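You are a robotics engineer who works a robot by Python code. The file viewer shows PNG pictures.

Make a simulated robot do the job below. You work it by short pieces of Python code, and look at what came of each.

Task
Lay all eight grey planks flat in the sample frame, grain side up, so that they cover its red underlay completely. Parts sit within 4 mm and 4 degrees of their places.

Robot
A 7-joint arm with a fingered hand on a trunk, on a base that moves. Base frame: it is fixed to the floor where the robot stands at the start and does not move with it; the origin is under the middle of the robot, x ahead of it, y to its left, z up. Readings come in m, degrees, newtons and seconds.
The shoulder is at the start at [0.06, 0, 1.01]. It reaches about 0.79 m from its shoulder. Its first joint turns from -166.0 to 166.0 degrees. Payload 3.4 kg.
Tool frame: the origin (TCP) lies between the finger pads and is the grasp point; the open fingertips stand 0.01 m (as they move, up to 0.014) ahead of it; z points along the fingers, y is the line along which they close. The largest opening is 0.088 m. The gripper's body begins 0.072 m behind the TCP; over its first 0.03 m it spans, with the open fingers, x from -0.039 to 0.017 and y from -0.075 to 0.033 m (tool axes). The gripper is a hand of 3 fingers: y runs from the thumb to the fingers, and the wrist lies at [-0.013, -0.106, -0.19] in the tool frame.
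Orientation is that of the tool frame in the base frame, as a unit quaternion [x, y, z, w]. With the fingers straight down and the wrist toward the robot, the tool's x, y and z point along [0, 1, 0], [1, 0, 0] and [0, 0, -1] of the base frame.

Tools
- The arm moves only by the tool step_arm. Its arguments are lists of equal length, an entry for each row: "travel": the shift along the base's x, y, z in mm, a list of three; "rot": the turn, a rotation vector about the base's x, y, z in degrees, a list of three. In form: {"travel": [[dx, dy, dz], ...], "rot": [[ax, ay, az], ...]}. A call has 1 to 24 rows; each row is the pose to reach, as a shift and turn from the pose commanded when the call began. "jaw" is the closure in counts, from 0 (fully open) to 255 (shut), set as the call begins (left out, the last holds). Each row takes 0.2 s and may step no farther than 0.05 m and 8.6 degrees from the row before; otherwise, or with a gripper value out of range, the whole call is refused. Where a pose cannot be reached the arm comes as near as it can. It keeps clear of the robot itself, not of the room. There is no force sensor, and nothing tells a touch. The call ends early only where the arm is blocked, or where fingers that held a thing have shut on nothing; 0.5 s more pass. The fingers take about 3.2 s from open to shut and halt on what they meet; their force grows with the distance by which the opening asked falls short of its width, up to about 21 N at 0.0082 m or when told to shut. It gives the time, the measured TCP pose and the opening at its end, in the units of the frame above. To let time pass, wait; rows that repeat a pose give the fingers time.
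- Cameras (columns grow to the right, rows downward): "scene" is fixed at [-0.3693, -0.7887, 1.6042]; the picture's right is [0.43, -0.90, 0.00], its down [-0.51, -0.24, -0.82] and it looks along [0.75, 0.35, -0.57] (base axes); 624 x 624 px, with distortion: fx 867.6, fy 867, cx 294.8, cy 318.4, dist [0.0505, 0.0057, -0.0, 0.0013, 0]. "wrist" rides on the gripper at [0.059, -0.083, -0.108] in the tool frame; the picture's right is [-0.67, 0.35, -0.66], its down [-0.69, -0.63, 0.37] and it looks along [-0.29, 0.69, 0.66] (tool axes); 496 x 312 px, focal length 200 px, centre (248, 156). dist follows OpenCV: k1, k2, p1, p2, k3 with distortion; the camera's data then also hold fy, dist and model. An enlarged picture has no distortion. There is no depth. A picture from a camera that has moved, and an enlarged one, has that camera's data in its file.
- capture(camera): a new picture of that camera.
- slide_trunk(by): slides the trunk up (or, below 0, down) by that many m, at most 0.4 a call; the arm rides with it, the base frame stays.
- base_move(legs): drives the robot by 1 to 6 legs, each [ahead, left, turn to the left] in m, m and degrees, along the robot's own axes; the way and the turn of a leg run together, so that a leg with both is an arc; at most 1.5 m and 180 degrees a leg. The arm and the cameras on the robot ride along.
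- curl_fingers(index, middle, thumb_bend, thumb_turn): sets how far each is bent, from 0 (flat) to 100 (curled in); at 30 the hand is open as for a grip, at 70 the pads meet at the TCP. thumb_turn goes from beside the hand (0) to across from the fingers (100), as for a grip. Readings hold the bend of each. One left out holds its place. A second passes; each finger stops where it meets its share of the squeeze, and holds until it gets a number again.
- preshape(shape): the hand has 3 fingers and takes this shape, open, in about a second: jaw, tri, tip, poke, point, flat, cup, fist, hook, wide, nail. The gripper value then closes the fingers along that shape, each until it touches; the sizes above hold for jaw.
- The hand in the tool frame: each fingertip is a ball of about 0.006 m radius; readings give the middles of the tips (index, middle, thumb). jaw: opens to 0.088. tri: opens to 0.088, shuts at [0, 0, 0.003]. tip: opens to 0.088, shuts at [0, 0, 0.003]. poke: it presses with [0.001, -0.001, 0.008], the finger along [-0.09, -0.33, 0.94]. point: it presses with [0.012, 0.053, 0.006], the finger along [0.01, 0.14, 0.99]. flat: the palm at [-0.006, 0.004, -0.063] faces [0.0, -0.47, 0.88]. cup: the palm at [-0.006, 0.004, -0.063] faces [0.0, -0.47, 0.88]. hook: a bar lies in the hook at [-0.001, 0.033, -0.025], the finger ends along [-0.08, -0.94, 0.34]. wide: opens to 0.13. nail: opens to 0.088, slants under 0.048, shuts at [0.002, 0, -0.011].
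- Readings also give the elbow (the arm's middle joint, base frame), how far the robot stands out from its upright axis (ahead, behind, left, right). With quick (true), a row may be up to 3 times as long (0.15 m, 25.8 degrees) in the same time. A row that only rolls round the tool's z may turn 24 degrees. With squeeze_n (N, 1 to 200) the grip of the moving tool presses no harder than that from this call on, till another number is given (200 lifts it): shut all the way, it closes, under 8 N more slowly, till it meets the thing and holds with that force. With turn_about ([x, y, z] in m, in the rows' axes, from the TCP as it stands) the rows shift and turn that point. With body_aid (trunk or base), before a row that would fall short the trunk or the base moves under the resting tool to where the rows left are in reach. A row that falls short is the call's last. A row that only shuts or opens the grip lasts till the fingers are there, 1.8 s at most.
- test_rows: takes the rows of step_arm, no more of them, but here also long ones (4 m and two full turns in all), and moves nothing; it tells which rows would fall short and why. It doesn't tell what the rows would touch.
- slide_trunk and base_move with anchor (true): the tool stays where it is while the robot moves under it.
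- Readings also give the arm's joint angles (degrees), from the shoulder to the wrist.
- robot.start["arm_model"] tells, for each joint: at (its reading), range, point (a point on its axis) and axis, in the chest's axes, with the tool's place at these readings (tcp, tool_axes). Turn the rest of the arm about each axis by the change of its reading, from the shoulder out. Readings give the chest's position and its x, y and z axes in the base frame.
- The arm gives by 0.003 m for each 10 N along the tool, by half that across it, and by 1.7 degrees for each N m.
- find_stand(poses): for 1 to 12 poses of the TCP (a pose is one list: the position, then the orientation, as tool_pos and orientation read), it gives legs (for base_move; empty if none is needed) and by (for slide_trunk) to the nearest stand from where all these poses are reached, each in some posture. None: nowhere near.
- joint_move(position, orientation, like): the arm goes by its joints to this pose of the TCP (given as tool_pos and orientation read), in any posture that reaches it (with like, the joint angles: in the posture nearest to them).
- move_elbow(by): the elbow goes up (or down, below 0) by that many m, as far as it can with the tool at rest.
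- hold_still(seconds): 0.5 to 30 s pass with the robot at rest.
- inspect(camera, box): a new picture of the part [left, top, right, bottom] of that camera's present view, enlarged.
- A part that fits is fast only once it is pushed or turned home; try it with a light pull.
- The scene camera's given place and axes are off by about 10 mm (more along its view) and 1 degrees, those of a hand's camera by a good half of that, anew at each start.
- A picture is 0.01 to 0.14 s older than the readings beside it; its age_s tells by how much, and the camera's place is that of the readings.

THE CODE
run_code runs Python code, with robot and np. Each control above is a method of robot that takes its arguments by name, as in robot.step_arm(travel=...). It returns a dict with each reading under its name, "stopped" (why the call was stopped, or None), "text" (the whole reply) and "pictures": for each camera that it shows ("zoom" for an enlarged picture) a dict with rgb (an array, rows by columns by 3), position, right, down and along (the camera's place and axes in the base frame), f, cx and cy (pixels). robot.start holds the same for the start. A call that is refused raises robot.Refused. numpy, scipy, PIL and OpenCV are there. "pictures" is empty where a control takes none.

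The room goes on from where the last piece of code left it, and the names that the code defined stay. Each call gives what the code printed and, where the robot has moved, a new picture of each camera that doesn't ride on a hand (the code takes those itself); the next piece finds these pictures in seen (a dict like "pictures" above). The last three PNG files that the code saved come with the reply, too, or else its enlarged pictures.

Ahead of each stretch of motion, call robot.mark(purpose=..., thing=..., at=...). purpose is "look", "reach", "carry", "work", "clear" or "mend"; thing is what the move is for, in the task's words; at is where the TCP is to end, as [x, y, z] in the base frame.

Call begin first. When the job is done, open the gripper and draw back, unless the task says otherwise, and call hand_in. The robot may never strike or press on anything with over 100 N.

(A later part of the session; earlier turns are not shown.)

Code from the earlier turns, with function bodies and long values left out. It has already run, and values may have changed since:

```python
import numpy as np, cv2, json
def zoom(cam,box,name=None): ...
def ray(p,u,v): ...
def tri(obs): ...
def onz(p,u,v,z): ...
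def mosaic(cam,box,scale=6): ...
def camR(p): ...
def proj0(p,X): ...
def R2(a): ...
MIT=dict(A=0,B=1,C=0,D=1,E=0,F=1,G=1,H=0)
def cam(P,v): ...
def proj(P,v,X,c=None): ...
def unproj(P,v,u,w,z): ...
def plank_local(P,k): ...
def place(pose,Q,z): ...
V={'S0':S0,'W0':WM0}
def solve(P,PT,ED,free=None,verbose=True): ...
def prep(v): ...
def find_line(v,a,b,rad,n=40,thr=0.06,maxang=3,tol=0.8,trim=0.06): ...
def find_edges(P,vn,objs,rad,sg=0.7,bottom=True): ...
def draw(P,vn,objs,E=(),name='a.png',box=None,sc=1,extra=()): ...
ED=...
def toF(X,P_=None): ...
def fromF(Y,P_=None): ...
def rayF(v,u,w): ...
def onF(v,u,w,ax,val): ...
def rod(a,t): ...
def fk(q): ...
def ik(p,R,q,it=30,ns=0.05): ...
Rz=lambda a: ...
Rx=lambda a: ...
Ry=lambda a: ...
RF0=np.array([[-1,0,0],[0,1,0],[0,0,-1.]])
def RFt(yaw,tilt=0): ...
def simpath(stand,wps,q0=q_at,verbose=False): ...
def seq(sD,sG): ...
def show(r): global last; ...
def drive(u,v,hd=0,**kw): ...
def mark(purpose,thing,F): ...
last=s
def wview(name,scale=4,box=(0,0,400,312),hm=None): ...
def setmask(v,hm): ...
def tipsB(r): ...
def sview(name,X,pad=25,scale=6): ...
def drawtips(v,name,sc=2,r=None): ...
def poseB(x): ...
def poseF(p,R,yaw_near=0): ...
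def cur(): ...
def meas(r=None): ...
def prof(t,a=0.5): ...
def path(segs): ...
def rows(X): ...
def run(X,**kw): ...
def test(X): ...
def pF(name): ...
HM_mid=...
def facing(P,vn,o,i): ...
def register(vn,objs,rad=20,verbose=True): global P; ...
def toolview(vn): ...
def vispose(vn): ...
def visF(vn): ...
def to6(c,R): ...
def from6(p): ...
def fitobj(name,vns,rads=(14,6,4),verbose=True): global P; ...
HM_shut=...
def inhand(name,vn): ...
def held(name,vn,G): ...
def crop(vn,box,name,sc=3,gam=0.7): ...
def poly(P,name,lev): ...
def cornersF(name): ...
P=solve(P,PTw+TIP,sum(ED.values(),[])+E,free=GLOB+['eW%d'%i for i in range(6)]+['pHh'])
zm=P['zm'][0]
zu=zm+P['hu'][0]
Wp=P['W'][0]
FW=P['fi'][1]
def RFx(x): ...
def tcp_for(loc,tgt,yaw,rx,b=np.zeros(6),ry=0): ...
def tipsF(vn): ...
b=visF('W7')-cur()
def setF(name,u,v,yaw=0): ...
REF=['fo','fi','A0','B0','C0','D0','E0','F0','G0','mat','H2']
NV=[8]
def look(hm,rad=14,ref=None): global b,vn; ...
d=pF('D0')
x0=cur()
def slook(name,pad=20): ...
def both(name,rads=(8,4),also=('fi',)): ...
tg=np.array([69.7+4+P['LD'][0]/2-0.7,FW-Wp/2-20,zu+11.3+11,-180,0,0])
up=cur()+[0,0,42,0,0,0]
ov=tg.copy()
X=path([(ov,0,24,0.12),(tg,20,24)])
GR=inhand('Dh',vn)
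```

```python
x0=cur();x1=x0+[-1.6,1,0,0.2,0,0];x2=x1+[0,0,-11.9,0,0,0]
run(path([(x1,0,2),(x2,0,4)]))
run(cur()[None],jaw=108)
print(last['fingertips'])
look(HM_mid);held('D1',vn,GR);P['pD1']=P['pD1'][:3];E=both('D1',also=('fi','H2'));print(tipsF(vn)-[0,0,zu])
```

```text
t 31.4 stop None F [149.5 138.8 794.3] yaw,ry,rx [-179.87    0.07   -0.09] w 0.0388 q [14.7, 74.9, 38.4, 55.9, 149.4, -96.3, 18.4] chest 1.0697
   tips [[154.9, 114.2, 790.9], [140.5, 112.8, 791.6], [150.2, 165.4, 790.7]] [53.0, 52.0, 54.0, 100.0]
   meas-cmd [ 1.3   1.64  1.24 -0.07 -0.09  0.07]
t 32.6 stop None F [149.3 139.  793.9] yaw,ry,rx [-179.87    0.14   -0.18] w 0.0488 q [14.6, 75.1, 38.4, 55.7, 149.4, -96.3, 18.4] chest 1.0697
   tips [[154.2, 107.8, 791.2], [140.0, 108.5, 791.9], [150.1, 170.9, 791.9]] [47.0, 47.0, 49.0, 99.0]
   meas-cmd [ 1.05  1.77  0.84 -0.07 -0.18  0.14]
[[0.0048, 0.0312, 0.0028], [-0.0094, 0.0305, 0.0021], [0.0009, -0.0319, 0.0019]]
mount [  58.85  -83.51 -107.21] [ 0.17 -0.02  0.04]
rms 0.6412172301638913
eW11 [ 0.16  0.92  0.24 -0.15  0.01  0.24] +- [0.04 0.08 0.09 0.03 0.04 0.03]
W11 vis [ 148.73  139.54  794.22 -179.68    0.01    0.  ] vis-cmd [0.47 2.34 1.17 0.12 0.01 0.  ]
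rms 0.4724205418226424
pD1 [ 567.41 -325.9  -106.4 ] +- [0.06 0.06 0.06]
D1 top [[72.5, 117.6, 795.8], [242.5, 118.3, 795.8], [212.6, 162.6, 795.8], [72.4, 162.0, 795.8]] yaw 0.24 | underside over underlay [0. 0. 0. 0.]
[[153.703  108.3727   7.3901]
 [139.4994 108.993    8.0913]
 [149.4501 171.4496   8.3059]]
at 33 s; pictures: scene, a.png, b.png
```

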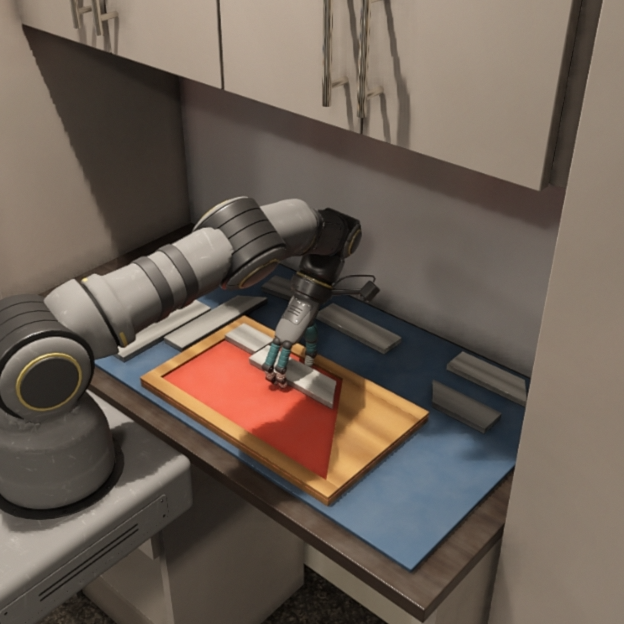

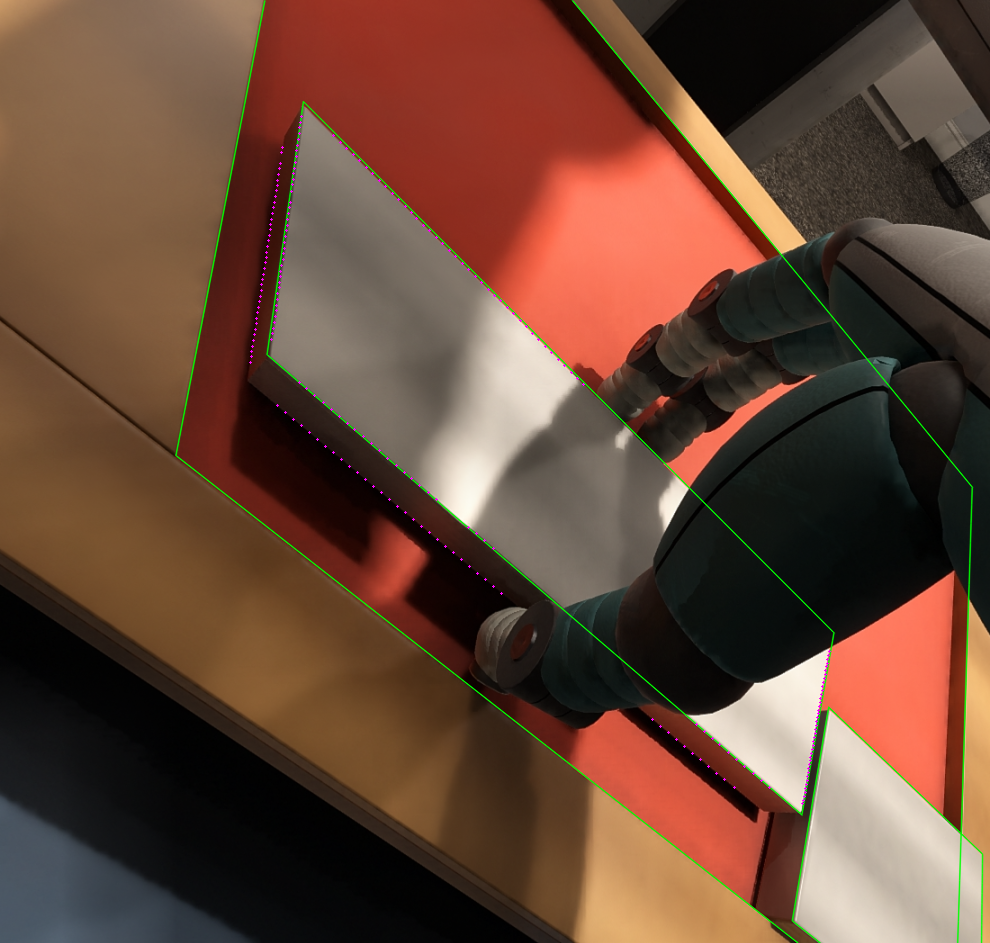

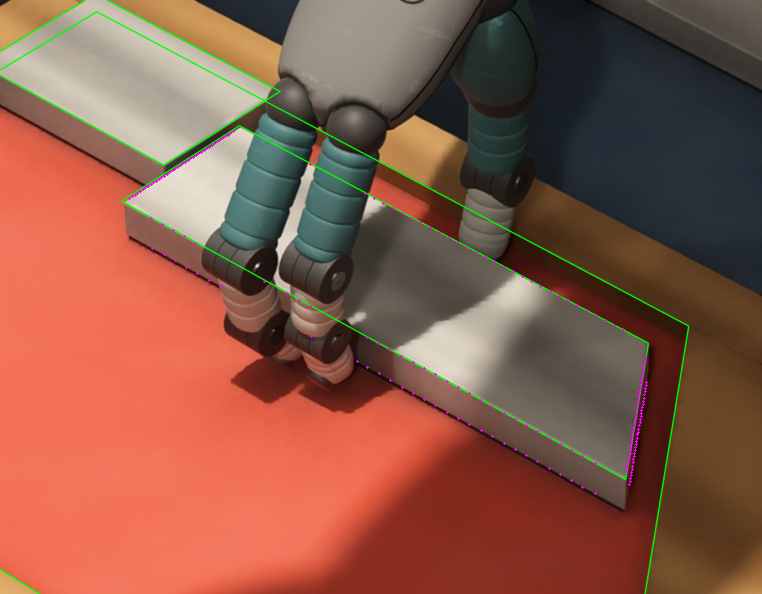

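```python
fm=np.mean(last['fingertips'][:2],0)*1000
x1=tcp_for(fm,[150.5,109.5,zu+8.5],-179.8,9,b);x2=tcp_for(fm,[148.1,FW-Wp-5.0,zu+8.5],-179.8,9,b)
mark('work','slant-ended grey plank for the far row',x2[:3])
run(path([(x1,0,3),(x2,2,9,0.3)]))
print(last['fingertips'])
look(HM_mid);setF('D2',148,FW-Wp/2-.3);E=both('D2',also=('fi','H2'));print(tipsF(vn)-[0,0,zu])
```

```text
t 34.8 stop None F [149.4 160.2 799.3] yaw,ry,rx [-179.66   -0.06    8.95] w 0.0492 q [19.5, 72.6, 45.0, 62.2, 142.0, -88.6, 22.2] chest 1.0708
   tips [[154.4, 129.9, 791.7], [140.1, 128.1, 790.8], [149.2, 192.6, 802.6]] [47.0, 47.0, 49.0, 100.0]
   meas-cmd [-0.39  0.95  0.69  0.14 -0.05 -0.06]
[[0.0048, 0.0312, 0.0028], [-0.0095, 0.033, 0.0034], [0.0, -0.0325, 0.0018]]
mount [  59.97  -84.09 -106.81] [ 0.11 -0.13  0.1 ]
rms 0.6116567176083282
eW12 [ 1.46  3.   -1.23 -0.06  0.79  0.92] +- [0.07 0.12 0.14 0.03 0.05 0.04]
W12 vis [ 147.3   161.96  798.14 -178.82    8.32   -0.07] vis-cmd [-2.52  2.69 -0.46  0.98 -0.68 -0.07]
rms 0.9972471533400548
pD2 [ 586.02 -328.52 -106.64] +- [0.09 0.08 0.1 ]
D2 top [[69.6, 136.5, 795.8], [239.6, 136.5, 795.8], [209.9, 180.9, 795.8], [69.6, 180.9, 795.8]] yaw -0.0 | underside over underlay [0. 0. 0. 0.]
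[[152.7491 131.5942   6.8517]
 [138.4901 129.6107   5.9365]
 [146.6325 194.3689  17.0332]]
at 35 s; pictures: scene, a.png, b.png
```

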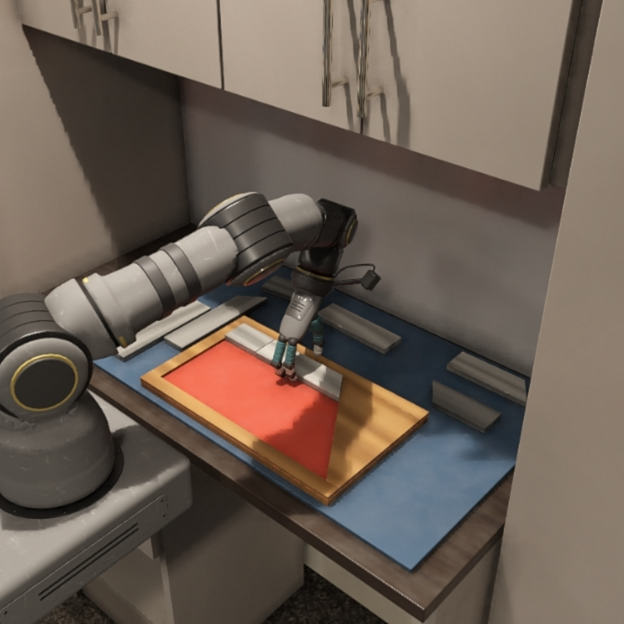

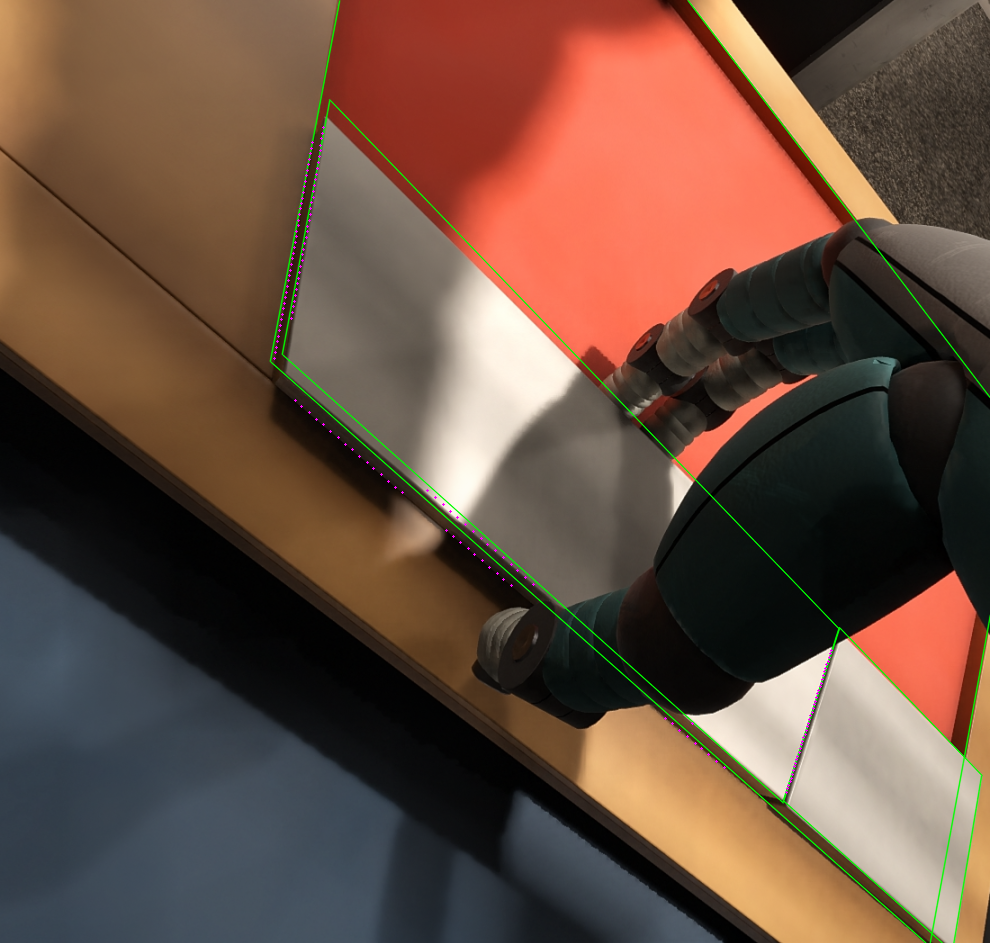

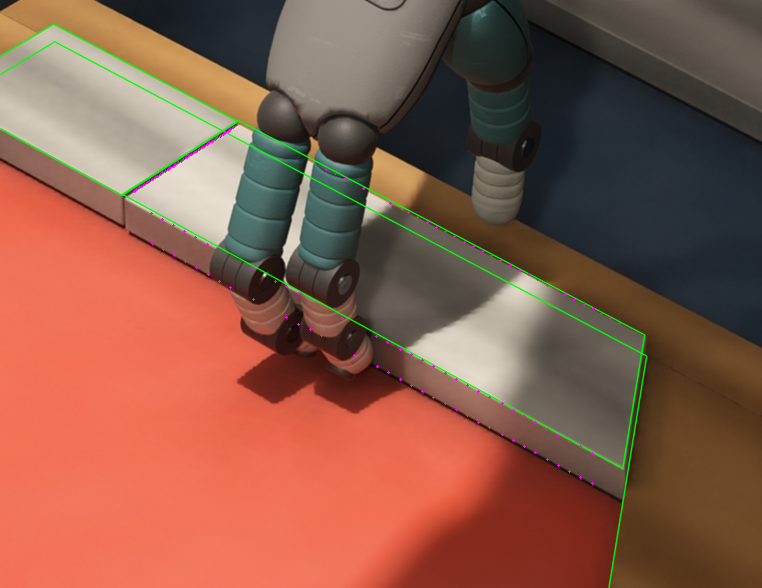

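```python
def prisms(P,objs):
    out=[];fo=poly(P,'fo',1);fi=poly(P,'fi',1);z0=P['zm'][0]-P['bk'][0]
    for i in range(4):
        j=(i+1)%4;out.append(('f',np.array([fo[i],fo[j],fi[j],fi[i]])[:,:2],z0,fo[0,2]))
    for o in objs:
        if o[0] in MIT:
            t=poly(P,o,1);out.append((o,t[:,:2],t[:,2].min()-11.8,t[:,2].max()))
    return out
def visible(X,o,prs,own):
    vis=np.ones(len(X),bool);D=o-X
    for nm,Q,z0,z1 in prs:
        if nm==own or (nm=='f' and own in('fi','fo')): continue
        m=1.2;e=np.roll(Q,-1,0)-Q;N=np.c_[e[:,1],-e[:,0],np.zeros(4)];N/=np.linalg.norm(N,axis=1)[:,None]
        dd=np.r_[(N[:,:2]*Q).sum(1)+m,z1+m,-z0+m];N=np.r_[N,[[0,0,1],[0,0,-1]]]
        a=dd-X@N.T;c=D@N.T
        with np.errstate(divide='ignore',invalid='ignore'): t=a/c
        lo=np.maximum(np.where(c<0,t,-9).max(1),0);hi=np.minimum(np.where(c>0,t,9).min(1),1)
        vis&=~(lo<hi)
    return vis
def find_edges(P,vn,objs,rad,sg=0.7,bottom=True):
    v=V[vn];c=cam(P,v);E=[]
    occ={o[0]:o for o in list(v.get('occ',REF))+list(objs) if o[0] in MIT}
    prs=prisms(P,occ.values());Hh,Ww=v['rgb'].shape[:2]
    for o in objs:
        top=poly(P,o,1);bot=poly(P,o,0)
        for i in range(4):
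            j=(i+1)%4;fc=facing(P,vn,o,i)
            if o=='mat' and fc: continue
            for lev,X in([(1,top),(0,bot)] if fc and bottom else [(1,top)]):
                tt=np.linspace(0.04,0.96,200)[:,None];S=X[i]+tt*(X[j]-X[i]);Y=(bot if lev else top);S2=Y[i]+tt*(Y[j]-Y[i])
                ok=((S-c[1])@c[0][:,2]>30)&visible(S,c[1],prs,o);u=proj(P,v,S,c)
                ok&=(u[:,0]>0)&(u[:,0]<Ww)&(u[:,1]>0)&(u[:,1]<Hh)
                idx=np.where(ok)[0]
                if len(idx)<8: continue
                for run_ in np.split(idx,np.where(np.diff(idx)>1)[0]+1):
                    if len(run_)<8: continue
                    a_,b_=u[run_[0]],u[run_[-1]];dd=(b_-a_)/np.linalg.norm(b_-a_);r=rad
                    if fc:
                        sep=min(abs((proj(P,v,S2[[run_[0],run_[-1]]],c)-[a_,b_])@np.array([-dd[1],dd[0]])))
                        if sep<4: continue
                        r=min(rad,sep*0.45)
                    q=find_line(v,a_.copy(),b_.copy(),max(r,2.5),trim=0.01)
                    if q is not None: E.append((vn,o,lev,i,q,sg*np.sqrt(len(q)/3)*(1 if lev or o=='fi' else 2)))
    return E
def look(hm,rad=14,hold=None,ref=None):
    # hold=(name,G): the plank in or under the hand, used as an occluder
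    global b,vn
    vn='W%d'%NV[0];NV[0]+=1
    wview(vn,hm=hm);V[vn]['occ']=list(REF)
    if hold is not None:
        if hold[1] is not None: held(hold[0],vn,hold[1])
        V[vn]['occ'].append(hold[0])
    register(vn,ref or REF,rad=rad)
    if hold is not None and hold[1] is not None: held(hold[0],vn,hold[1])
    b=visF(vn)-cur();print(vn,'vis',visF(vn).round(2),'vis-cmd',b.round(2));return vn
V['W12']['occ']=REF+['D2'];P['eW12']=np.zeros(6);register('W12',REF,rad=14);b=visF(vn)-cur();print(b)
E=fitobj('D2',['W12','S12'],rads=(8,4));cornersF('D2');E+=fitobj('H2',['W12','S12'],rads=(6,4));cornersF('H2')
draw(P,vn,['D2','H2'],E+ED[vn],name='a.png',sc=0.8);print(tipsF(vn)-[0,0,zu])
REF.append('D2')
e=pF('E0');print(e)
tg=np.array([e[0],e[1],zm+27,e[2],0,0]);tg[:3]-=[0,2.3,1.6]
x0=cur();up=x0+[0,-3,24,0,0,0];ov=tg.copy();ov[2]=up[2]
X=path([(up,0,3),(ov,1,24,0.1),(tg,20,24)]);print(abs(np.diff(X[:,3])).max());test(X)
```

```text
rms 0.2264140103440436
eW12 [-0.15  1.36 -0.41 -0.14  0.17  0.12] +- [0.06 0.12 0.16 0.04 0.05 0.03]
[-0.479   1.6209  0.3592  0.1826 -0.0684 -0.0886]
rms 0.5018266717298703
pD2 [ 585.56 -328.25 -106.09] +- [0.07 0.09 0.07]
D2 top [[69.7, 135.3, 795.8], [239.7, 136.9, 795.8], [209.5, 181.0, 795.8], [69.3, 179.7, 795.8]] yaw 0.55 | underside over underlay [0. 0. 0. 0.]
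rms 0.4112589130292512
pH2 [ 617.66 -221.37 -106.46] +- [0.07 0.1  0.18]
H2 top [[0.8, 136.1, 795.8], [70.2, 136.3, 795.8], [70.1, 180.7, 795.8], [0.7, 180.4, 795.8]] yaw 0.18 | underside over underlay [0. 0. 0. 0.]
[[154.3518 130.5289   7.3408]
 [140.0651 128.753    6.432 ]
 [149.125  193.2694  18.2052]]
[133.2193 313.1774  -1.7071]
8.603521519937061
every row is in reach
fingertips at the last pose, as now bent (base frame): [[0.768, -0.365, 0.797], [0.764, -0.378, 0.797], [0.707, -0.35, 0.798]]
at 35 s; pictures: scene, a.png
```

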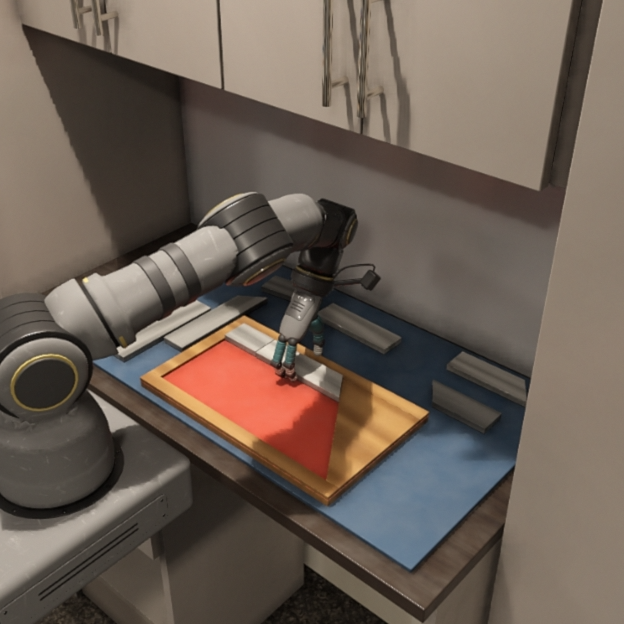

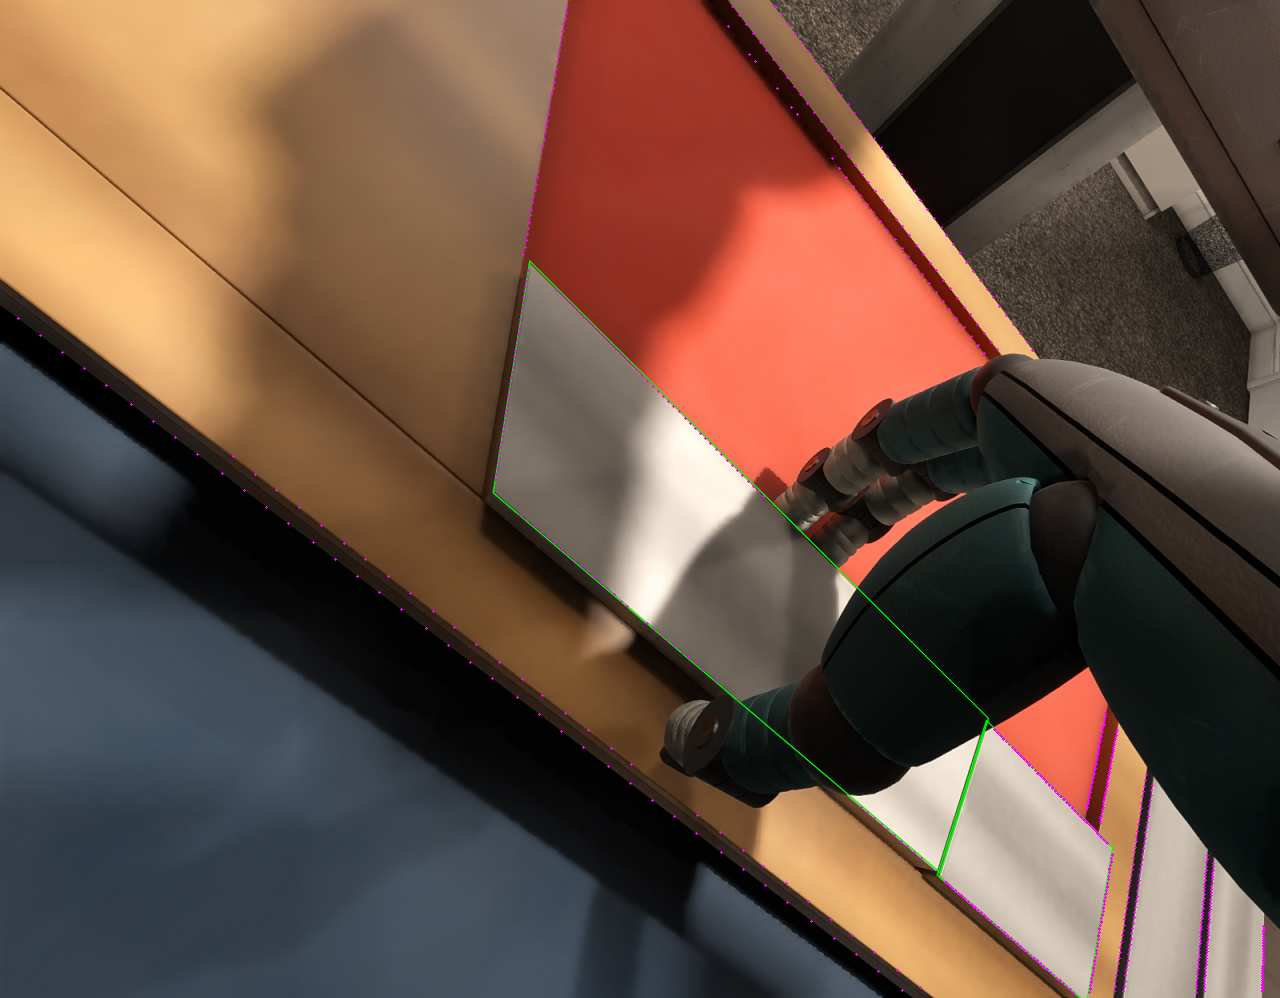

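```python
mark('reach','square-ended grey plank for the second row',[e[0],e[1],zm+9.7])
X=path([(up,0,3),(ov,1,24,0.08),(tg,20,24)])
run(X,jaw=92)
look(HM_mid);print(tipsF(vn)-[0,0,zm])
assert np.abs(b[:3]-[0,2.2,1.5]).max()<2.5
def grip(k,yaw,du=0,dv=0,sq=12,dz=9.7):
    global GR,E
    p=pF(k+'0');tg=np.array([p[0]+du,p[1]+dv,zm+dz,yaw,0,0]);tg[:4]-=b[:4]
    run(path([(tg,0,4)]))
    run(cur()[None],jaw=255,squeeze_n=sq);print(last['fingertips'])
    REF.remove(k+'0');P['p'+k+'g']=np.r_[P['p'+k+'0'],zm+4.93,0,0]
    look(HM_shut,hold=(k+'g',None));E=both(k+'g');GR=inhand(k+'g',vn)
grip('E',e[2])
```

```text
t 40.2 stop None F [133.8 313.1 800.4] yaw,ry,rx [-1.91 -0.09 -0.07] w 0.0544 q [23.6, 68.5, 43.6, 74.5, 90.5, -29.6, -118.9] chest 1.0708
   tips [[130.1, 348.1, 797.1], [144.1, 347.2, 797.6], [133.0, 277.7, 797.8]] [45.0, 45.0, 46.0, 99.0]
   meas-cmd [ 0.57  2.26  1.23 -0.21 -0.07 -0.09]
mount [  58.54  -85.12 -106.5 ] [-0.04  0.06 -0.02]
rms 0.2419812890318998
eW13 [ 1.23 -1.56  0.12 -0.16 -0.1  -0.07] +- [0.07 0.05 0.08 0.04 0.08 0.03]
W13 vis [134.59 312.95 800.12  -1.96   0.11  -0.16] vis-cmd [ 1.37  2.07  0.94 -0.26  0.11 -0.16]
[[130.8944 347.9001  23.1036]
 [144.971  347.0163  23.6405]
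 [133.7844 277.5585  23.671 ]]
t 41.4 stop None F [132.6 313.1 782.5] yaw,ry,rx [-1.5  -0.16  0.02] w 0.0544 q [22.5, 70.8, 42.3, 72.8, 88.9, -28.2, -118.0] chest 1.0708
   tips [[128.6, 348.0, 779.2], [142.7, 347.2, 779.7], [132.0, 277.7, 779.9]] [45.0, 45.0, 46.0, 99.0]
   meas-cmd [ 0.7   1.97 -0.03 -0.05  0.02 -0.16]
t 42.8 stop None F [132.8 312.9 782.5] yaw,ry,rx [-1.5  -0.16  0.02] w 0.0386 q [22.5, 70.8, 42.3, 72.8, 88.9, -28.3, -118.0] chest 1.0708
   tips [[128.6, 338.6, 779.3], [143.5, 339.2, 778.7], [132.5, 287.3, 779.7]] [52.0, 52.0, 53.0, 100.0]
   meas-cmd [ 0.95  1.83 -0.03 -0.05  0.02 -0.16]
[[0.0049, 0.0255, 0.0032], [-0.01, 0.0265, 0.0038], [-0.0004, -0.0256, 0.0028]]
mount [  58.76  -83.07 -107.5 ] [-0.03  0.03 -0.05]
rms 0.25716369438888337
eW14 [ 0.87 -0.53 -0.01 -0.08 -0.16 -0.01] +- [0.18 0.12 0.2  0.09 0.1  0.06]
W14 vis [132.58 314.18 783.1   -1.46   0.23  -0.16] vis-cmd [ 0.73  3.07  0.57 -0.01  0.23 -0.16]
rms 0.2389546803957693
pEg [ 738.2  -359.72 -108.38  778.59    0.33    0.05] +- [0.09 0.05 0.08 0.09 0.16 0.08]
Eg top [[58.0, 293.5, 783.4], [207.7, 289.0, 783.3], [209.0, 333.4, 783.6], [59.3, 337.9, 783.7]] yaw -1.74 | underside over underlay [-12.4 -12.5 -12.2 -12.1]
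in hand [-0.93 -0.71  4.51] [-0.28  0.2   0.1 ]
at 43 s; pictures: scene, a.png, b.png
```

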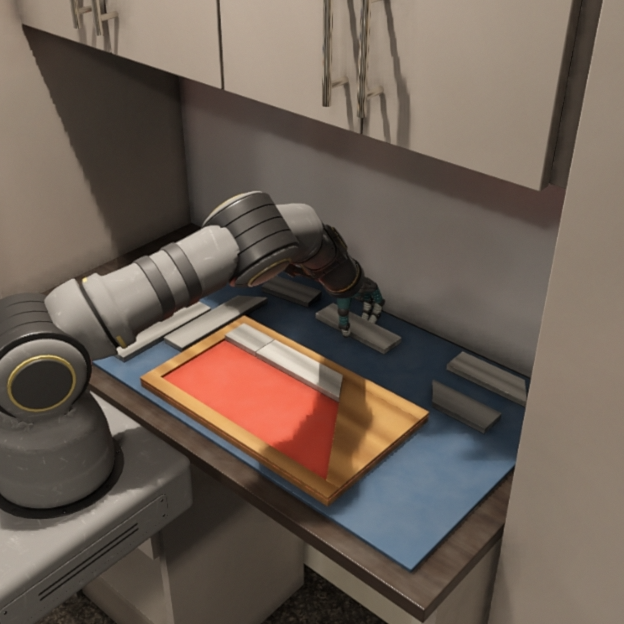

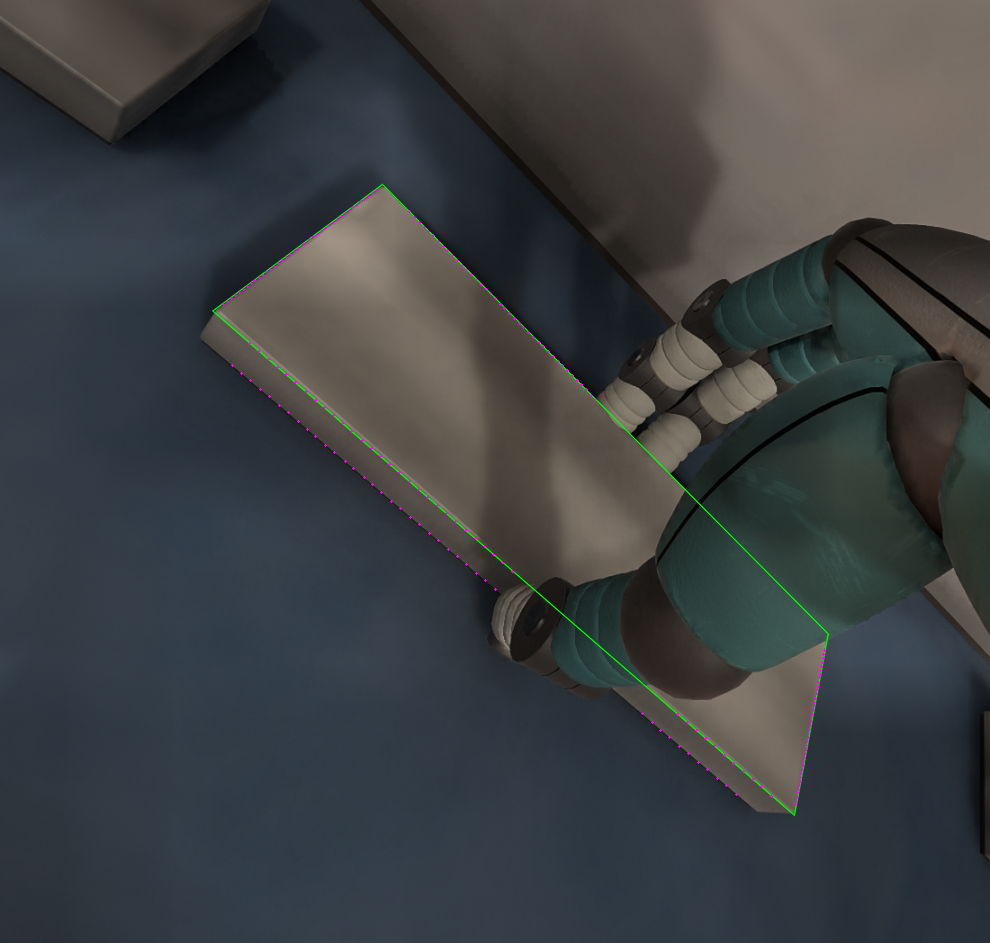

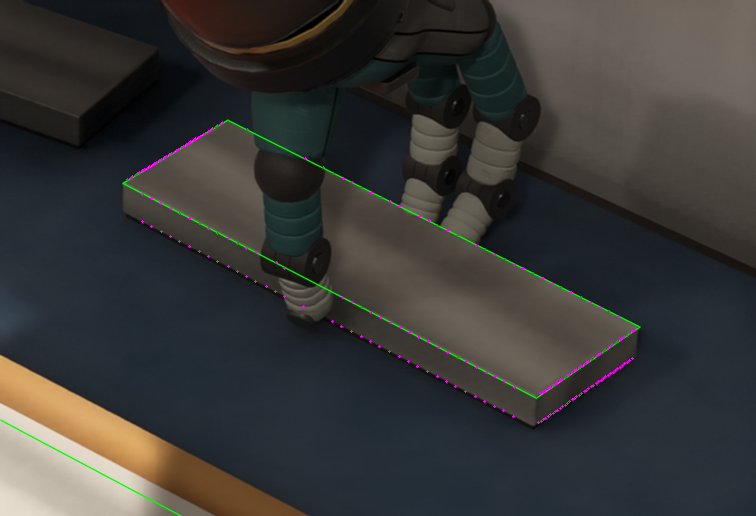

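```python
def tool_for_plank(G,u,v,zbot,yaw_near,rx=0,pyaw=0):
    # TCP pose (frame coords) that puts the held plank's middle at u,v with its underside zbot over the underlay
    Rp=Rx(rx)@Rz(pyaw);g=G[1];a=np.degrees(np.arctan2((RF0@g)[1,0],(RF0@g)[0,0]))
    Rtl=Rp@Rz(-a)@RF0;c=np.array([u,v,zu+zbot+P['bk'][0]+P['t'][0]/2])
    yaw=(pyaw-a-yaw_near+180)%360-180+yaw_near
    return np.r_[c-Rtl@G[0],yaw,rx,0]
def ok(X):
    t=robot.test_rows(**rows(X))['text']
    if 'every row is in reach' not in t: print(t);raise RuntimeError('not in reach')
    return X
B0=np.array([0,2.0,1.5,0,0,0])
tg=tool_for_plank(GR,P['LE'][0]/2+2,FW-1.5*Wp-25.5,9,0)-B0
mark('carry','square-ended grey plank for the second row',tg[:3]-[0,0,9])
up=cur()+[0,0,42,0,0,0];ov=tg.copy();ov[2]=up[2]-3
run(ok(path([(up,0,4),(ov,2,12,0.4),(tg,10,14)])))
look(HM_shut,hold=('Eh',GR));E=both('Eh',rads=(10,6,4));GR=inhand('Eh',vn)
```

```text
t 46.0 stop None F [ 76.   88.6 803.5] yaw,ry,rx [ 0.13  0.02 -0.41] w 0.0386 q [35.3, 46.2, 52.3, 133.7, 50.0, -42.0, -59.7] chest 1.0707
   tips [[71.1, 113.8, 800.1], [84.3, 114.5, 799.7], [77.3, 62.3, 802.1]] [53.0, 52.0, 53.0, 100.0]
   meas-cmd [ 0.02  1.06  0.6  -0.15 -0.41  0.02]
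mount [  59.02  -82.93 -107.28] [-0.2  -0.04 -0.02]
rms 0.32702568621542316
eW15 [ 0.49 -0.54  0.52  0.02  0.04  0.03] +- [0.08 0.03 0.06 0.02 0.02 0.02]
W15 vis [ 75.77  89.87 804.74   0.17  -0.26  -0.02] vis-cmd [-0.18  2.35  1.83 -0.11 -0.26 -0.02]
rms 0.17562332019477517
pEh [ 539.32 -241.43 -105.41  800.4    -0.49   -0.66] +- [0.09 0.05 0.08 0.08 0.16 0.07]
Eh top [[2.7, 65.3, 804.7], [152.4, 68.5, 806.4], [151.4, 112.9, 806.0], [1.7, 109.7, 804.3]] yaw 1.23 | underside over underlay [ 8.8 10.6 10.2  8.5]
in hand [-1.34 -0.81  4.34] [ 1.05 -0.65 -0.22]
at 46 s; pictures: scene, a.png, b.png
```

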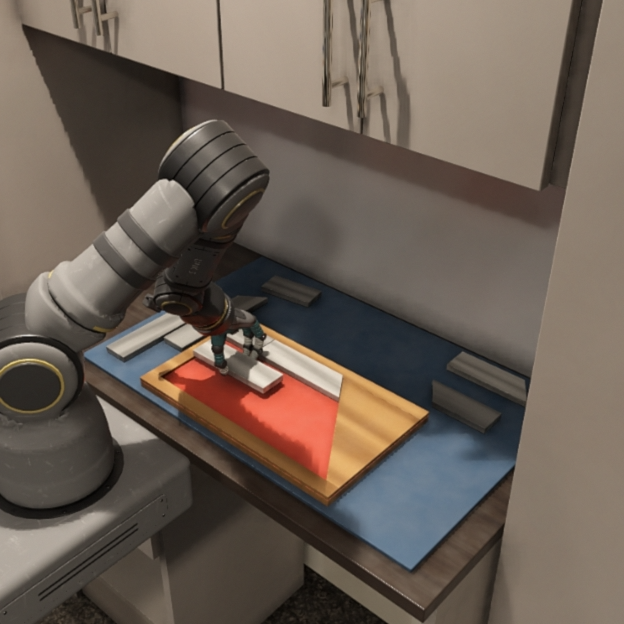

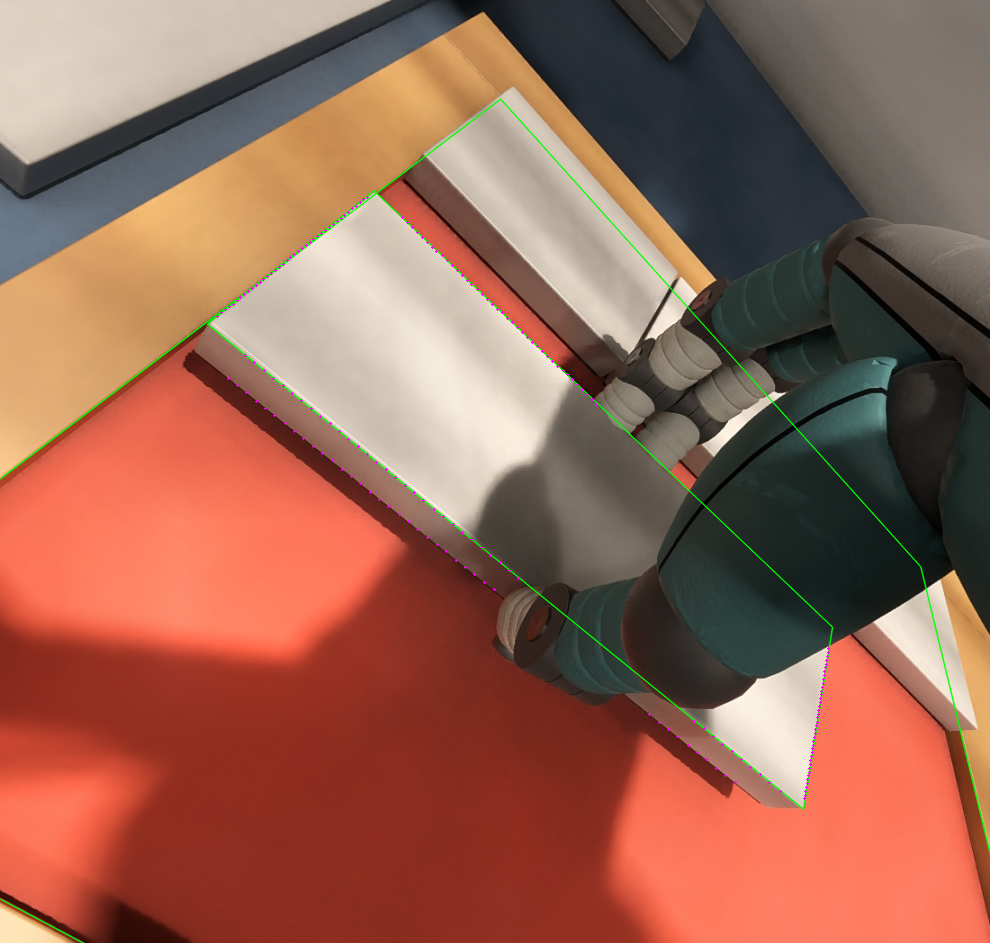

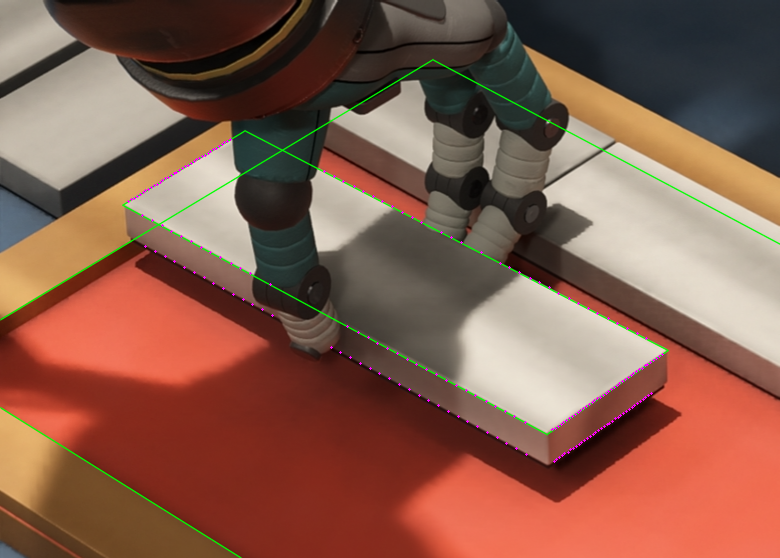

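```python
def setdown(k,du=0,dv=0,jaw=108,extra=0.2):
    global E
    nm=k+'h';yaw=(P['p'+nm][2]-P['fr'][2]+90)%180-90;hz=(poly(P,nm,0)[:,2]-zu-P['bk'][0]).mean()
    x0=cur();x1=x0+[du,dv,0,-yaw,0,0];x2=x1+[0,0,-hz-extra,0,0,0]
    run(path([(x1,0,2),(x2,0,4)]))
    run(cur()[None],jaw=jaw);print(last['fingertips'])
    look(HM_mid,hold=(k+'1',GR));P['p'+k+'1']=P['p'+k+'1'][:3];E=both(k+'1');print(tipsF(vn)-[0,0,zu])
setdown('E',du=-0.4)
```

```text
t 47.2 stop None F [ 74.8  88.9 794.6] yaw,ry,rx [-0.77 -0.04 -0.32] w 0.0385 q [34.0, 48.4, 51.0, 133.0, 48.7, -43.8, -58.2] chest 1.0707
   tips [[70.4, 114.2, 791.3], [83.6, 114.6, 790.9], [73.8, 61.3, 792.1]] [53.0, 52.0, 53.0, 100.0]
   meas-cmd [-0.71  1.35  1.4   0.18 -0.32 -0.04]
t 48.3 stop None F [ 74.8  88.9 794.8] yaw,ry,rx [-1.02 -0.14 -0.39] w 0.0494 q [34.0, 48.4, 51.0, 133.0, 48.7, -43.8, -58.2] chest 1.0707
   tips [[70.7, 120.0, 791.5], [84.3, 119.8, 790.8], [74.7, 57.0, 792.3]] [47.0, 47.0, 48.0, 100.0]
   meas-cmd [-0.71  1.35  1.6  -0.07 -0.39 -0.14]
[[0.0047, 0.0311, 0.0031], [-0.0089, 0.0311, 0.0038], [-0.0004, -0.0318, 0.0027]]
mount [  58.26  -84.22 -107.48] [-0.06  0.02 -0.11]
rms 0.3453781887260657
eW16 [ 1.72 -1.16  0.12  0.05 -0.06  0.  ] +- [0.03 0.03 0.04 0.01 0.02 0.02]
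W16 vis [ 75.37  90.06 795.57  -0.91  -0.28  -0.05] vis-cmd [-0.18  2.55  2.37  0.04 -0.28 -0.05]
rms 0.21635161760067192
pE1 [ 539.11 -240.69 -107.18] +- [0.05 0.05 0.06]
E1 top [[1.4, 67.1, 795.8], [151.1, 65.7, 795.8], [151.5, 110.1, 795.8], [1.8, 111.5, 795.8]] yaw -0.54 | underside over underlay [0. 0. 0. 0.]
[[ 71.1671 121.2158   8.2901]
 [ 84.766  120.997    7.6036]
 [ 75.2699  58.2457   9.0049]]
at 48 s; pictures: scene, a.png, b.png
```

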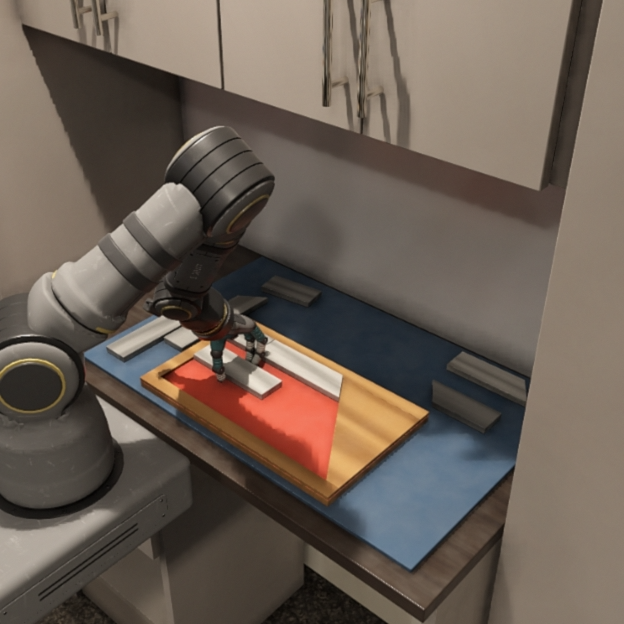

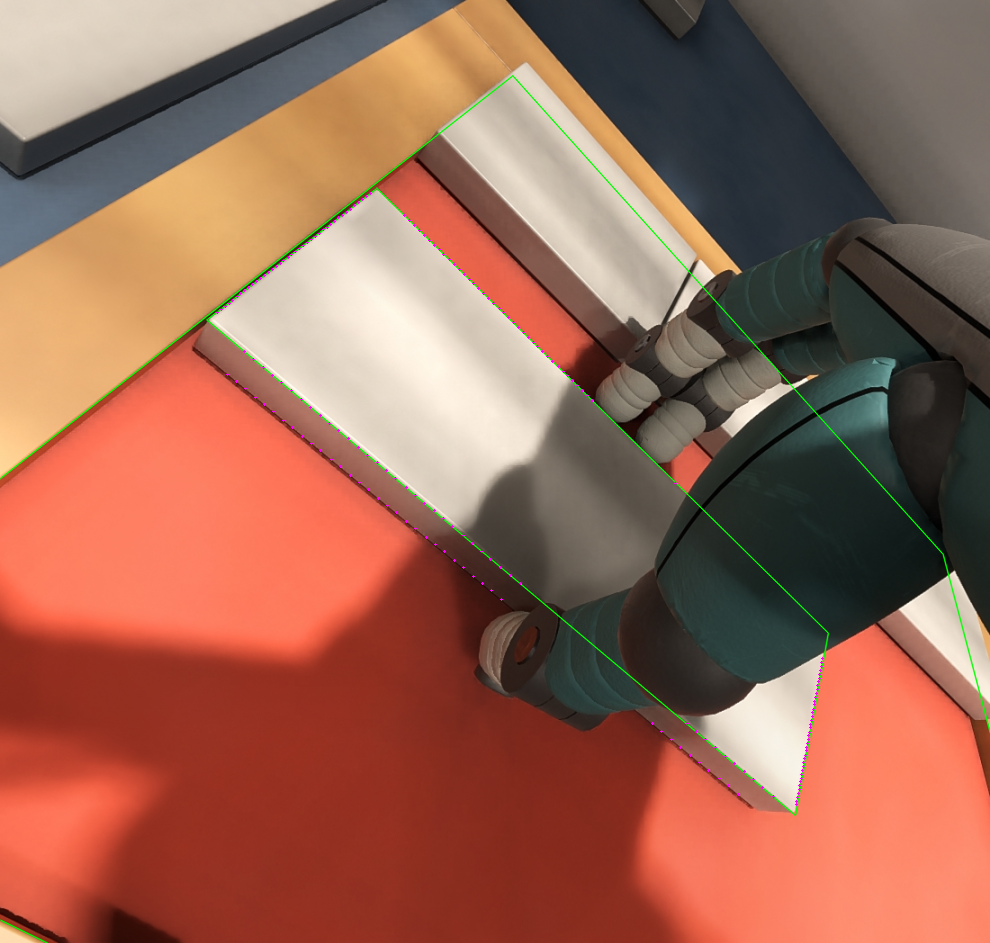

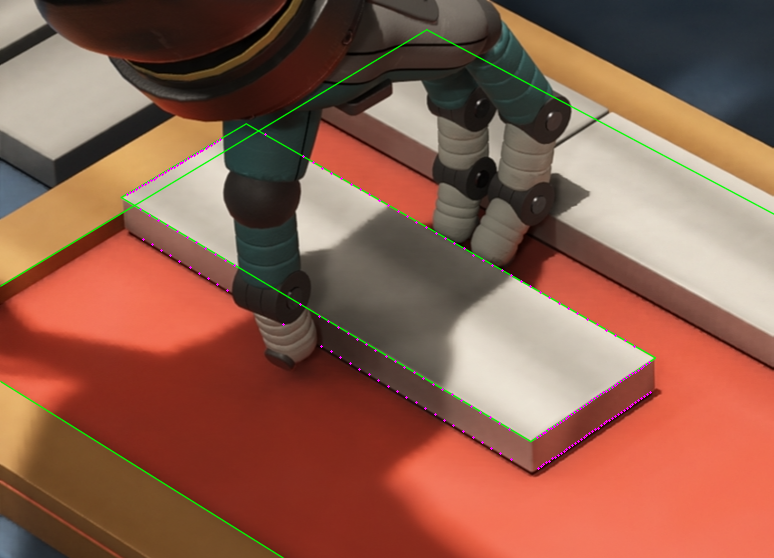

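```python
th=np.array(last['fingertips'][2])*1000
x1=tcp_for(th,[77.8,59,zu+8.5],-0.5,13.5,b);x2=tcp_for(th,[76.3,FW-2*Wp-4.7,zu+8.5],-0.5,13.5,b)
mark('work','square-ended grey plank for the second row',x2[:3])
run(ok(path([(x1,0,4),(x2,3,10,0.3)])))
print(last['fingertips'])
setF('E2',75.3,FW-1.5*Wp-.3);look(HM_mid,hold=('E2',None));E=both('E2',also=('fi','fo','H2','D2'));print(tipsF(vn)-[0,0,zu])
for n in('H2','D2'): fitobj(n,[vn,'S'+vn[1:]],rads=(6,4),verbose=False);cornersF(n)
```

```text
t 50.7 stop None F [ 77.6 116.3 800.7] yaw,ry,rx [-0.46 -0.17 13.23] w 0.05 q [34.0, 53.9, 49.1, 134.5, 28.5, -56.7, -46.8] chest 1.0683
   tips [[73.1, 147.3, 804.8], [86.8, 147.4, 804.1], [77.4, 84.2, 791.9]] [47.0, 47.0, 48.0, 99.0]
   meas-cmd [ 1.24  1.15  0.5   0.04 -0.27 -0.17]
[[0.0047, 0.0311, 0.0031], [-0.0089, 0.0311, 0.0038], [-0.0001, -0.0333, 0.0012]]
mount [  59.85  -83.81 -108.22] [ 0.08 -0.01 -0.02]
rms 0.2978143657367447
eW17 [ 0.48 -0.71 -0.38 -0.   -0.11 -0.03] +- [0.07 0.03 0.05 0.01 0.02 0.02]
W17 vis [ 76.66 115.98 801.33  -0.47  13.25  -0.16] vis-cmd [ 0.3   0.83  1.13  0.03 -0.25 -0.16]
rms 0.2665403208862281
pE2 [ 562.37 -246.43 -106.95] +- [0.05 0.05 0.06]
E2 top [[0.3, 90.8, 795.8], [150.1, 90.0, 795.8], [150.3, 134.3, 795.8], [0.5, 135.2, 795.8]] yaw -0.31 | underside over underlay [0. 0. 0. 0.]
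[[ 72.2226 147.0005  21.415 ]
 [ 85.8241 147.0446  20.745 ]
 [ 76.4932  83.8411   8.5048]]
H2 top [[0.1, 136.2, 795.8], [69.5, 135.5, 795.8], [69.9, 179.9, 795.8], [0.5, 180.6, 795.8]] yaw -0.54 | underside over underlay [0. 0. 0. 0.]
D2 top [[70.6, 136.0, 795.8], [240.5, 135.7, 795.8], [210.9, 180.2, 795.8], [70.6, 180.4, 795.8]] yaw -0.09 | underside over underlay [0. 0. 0. 0.]
at 51 s; pictures: scene, a.png, b.png
```

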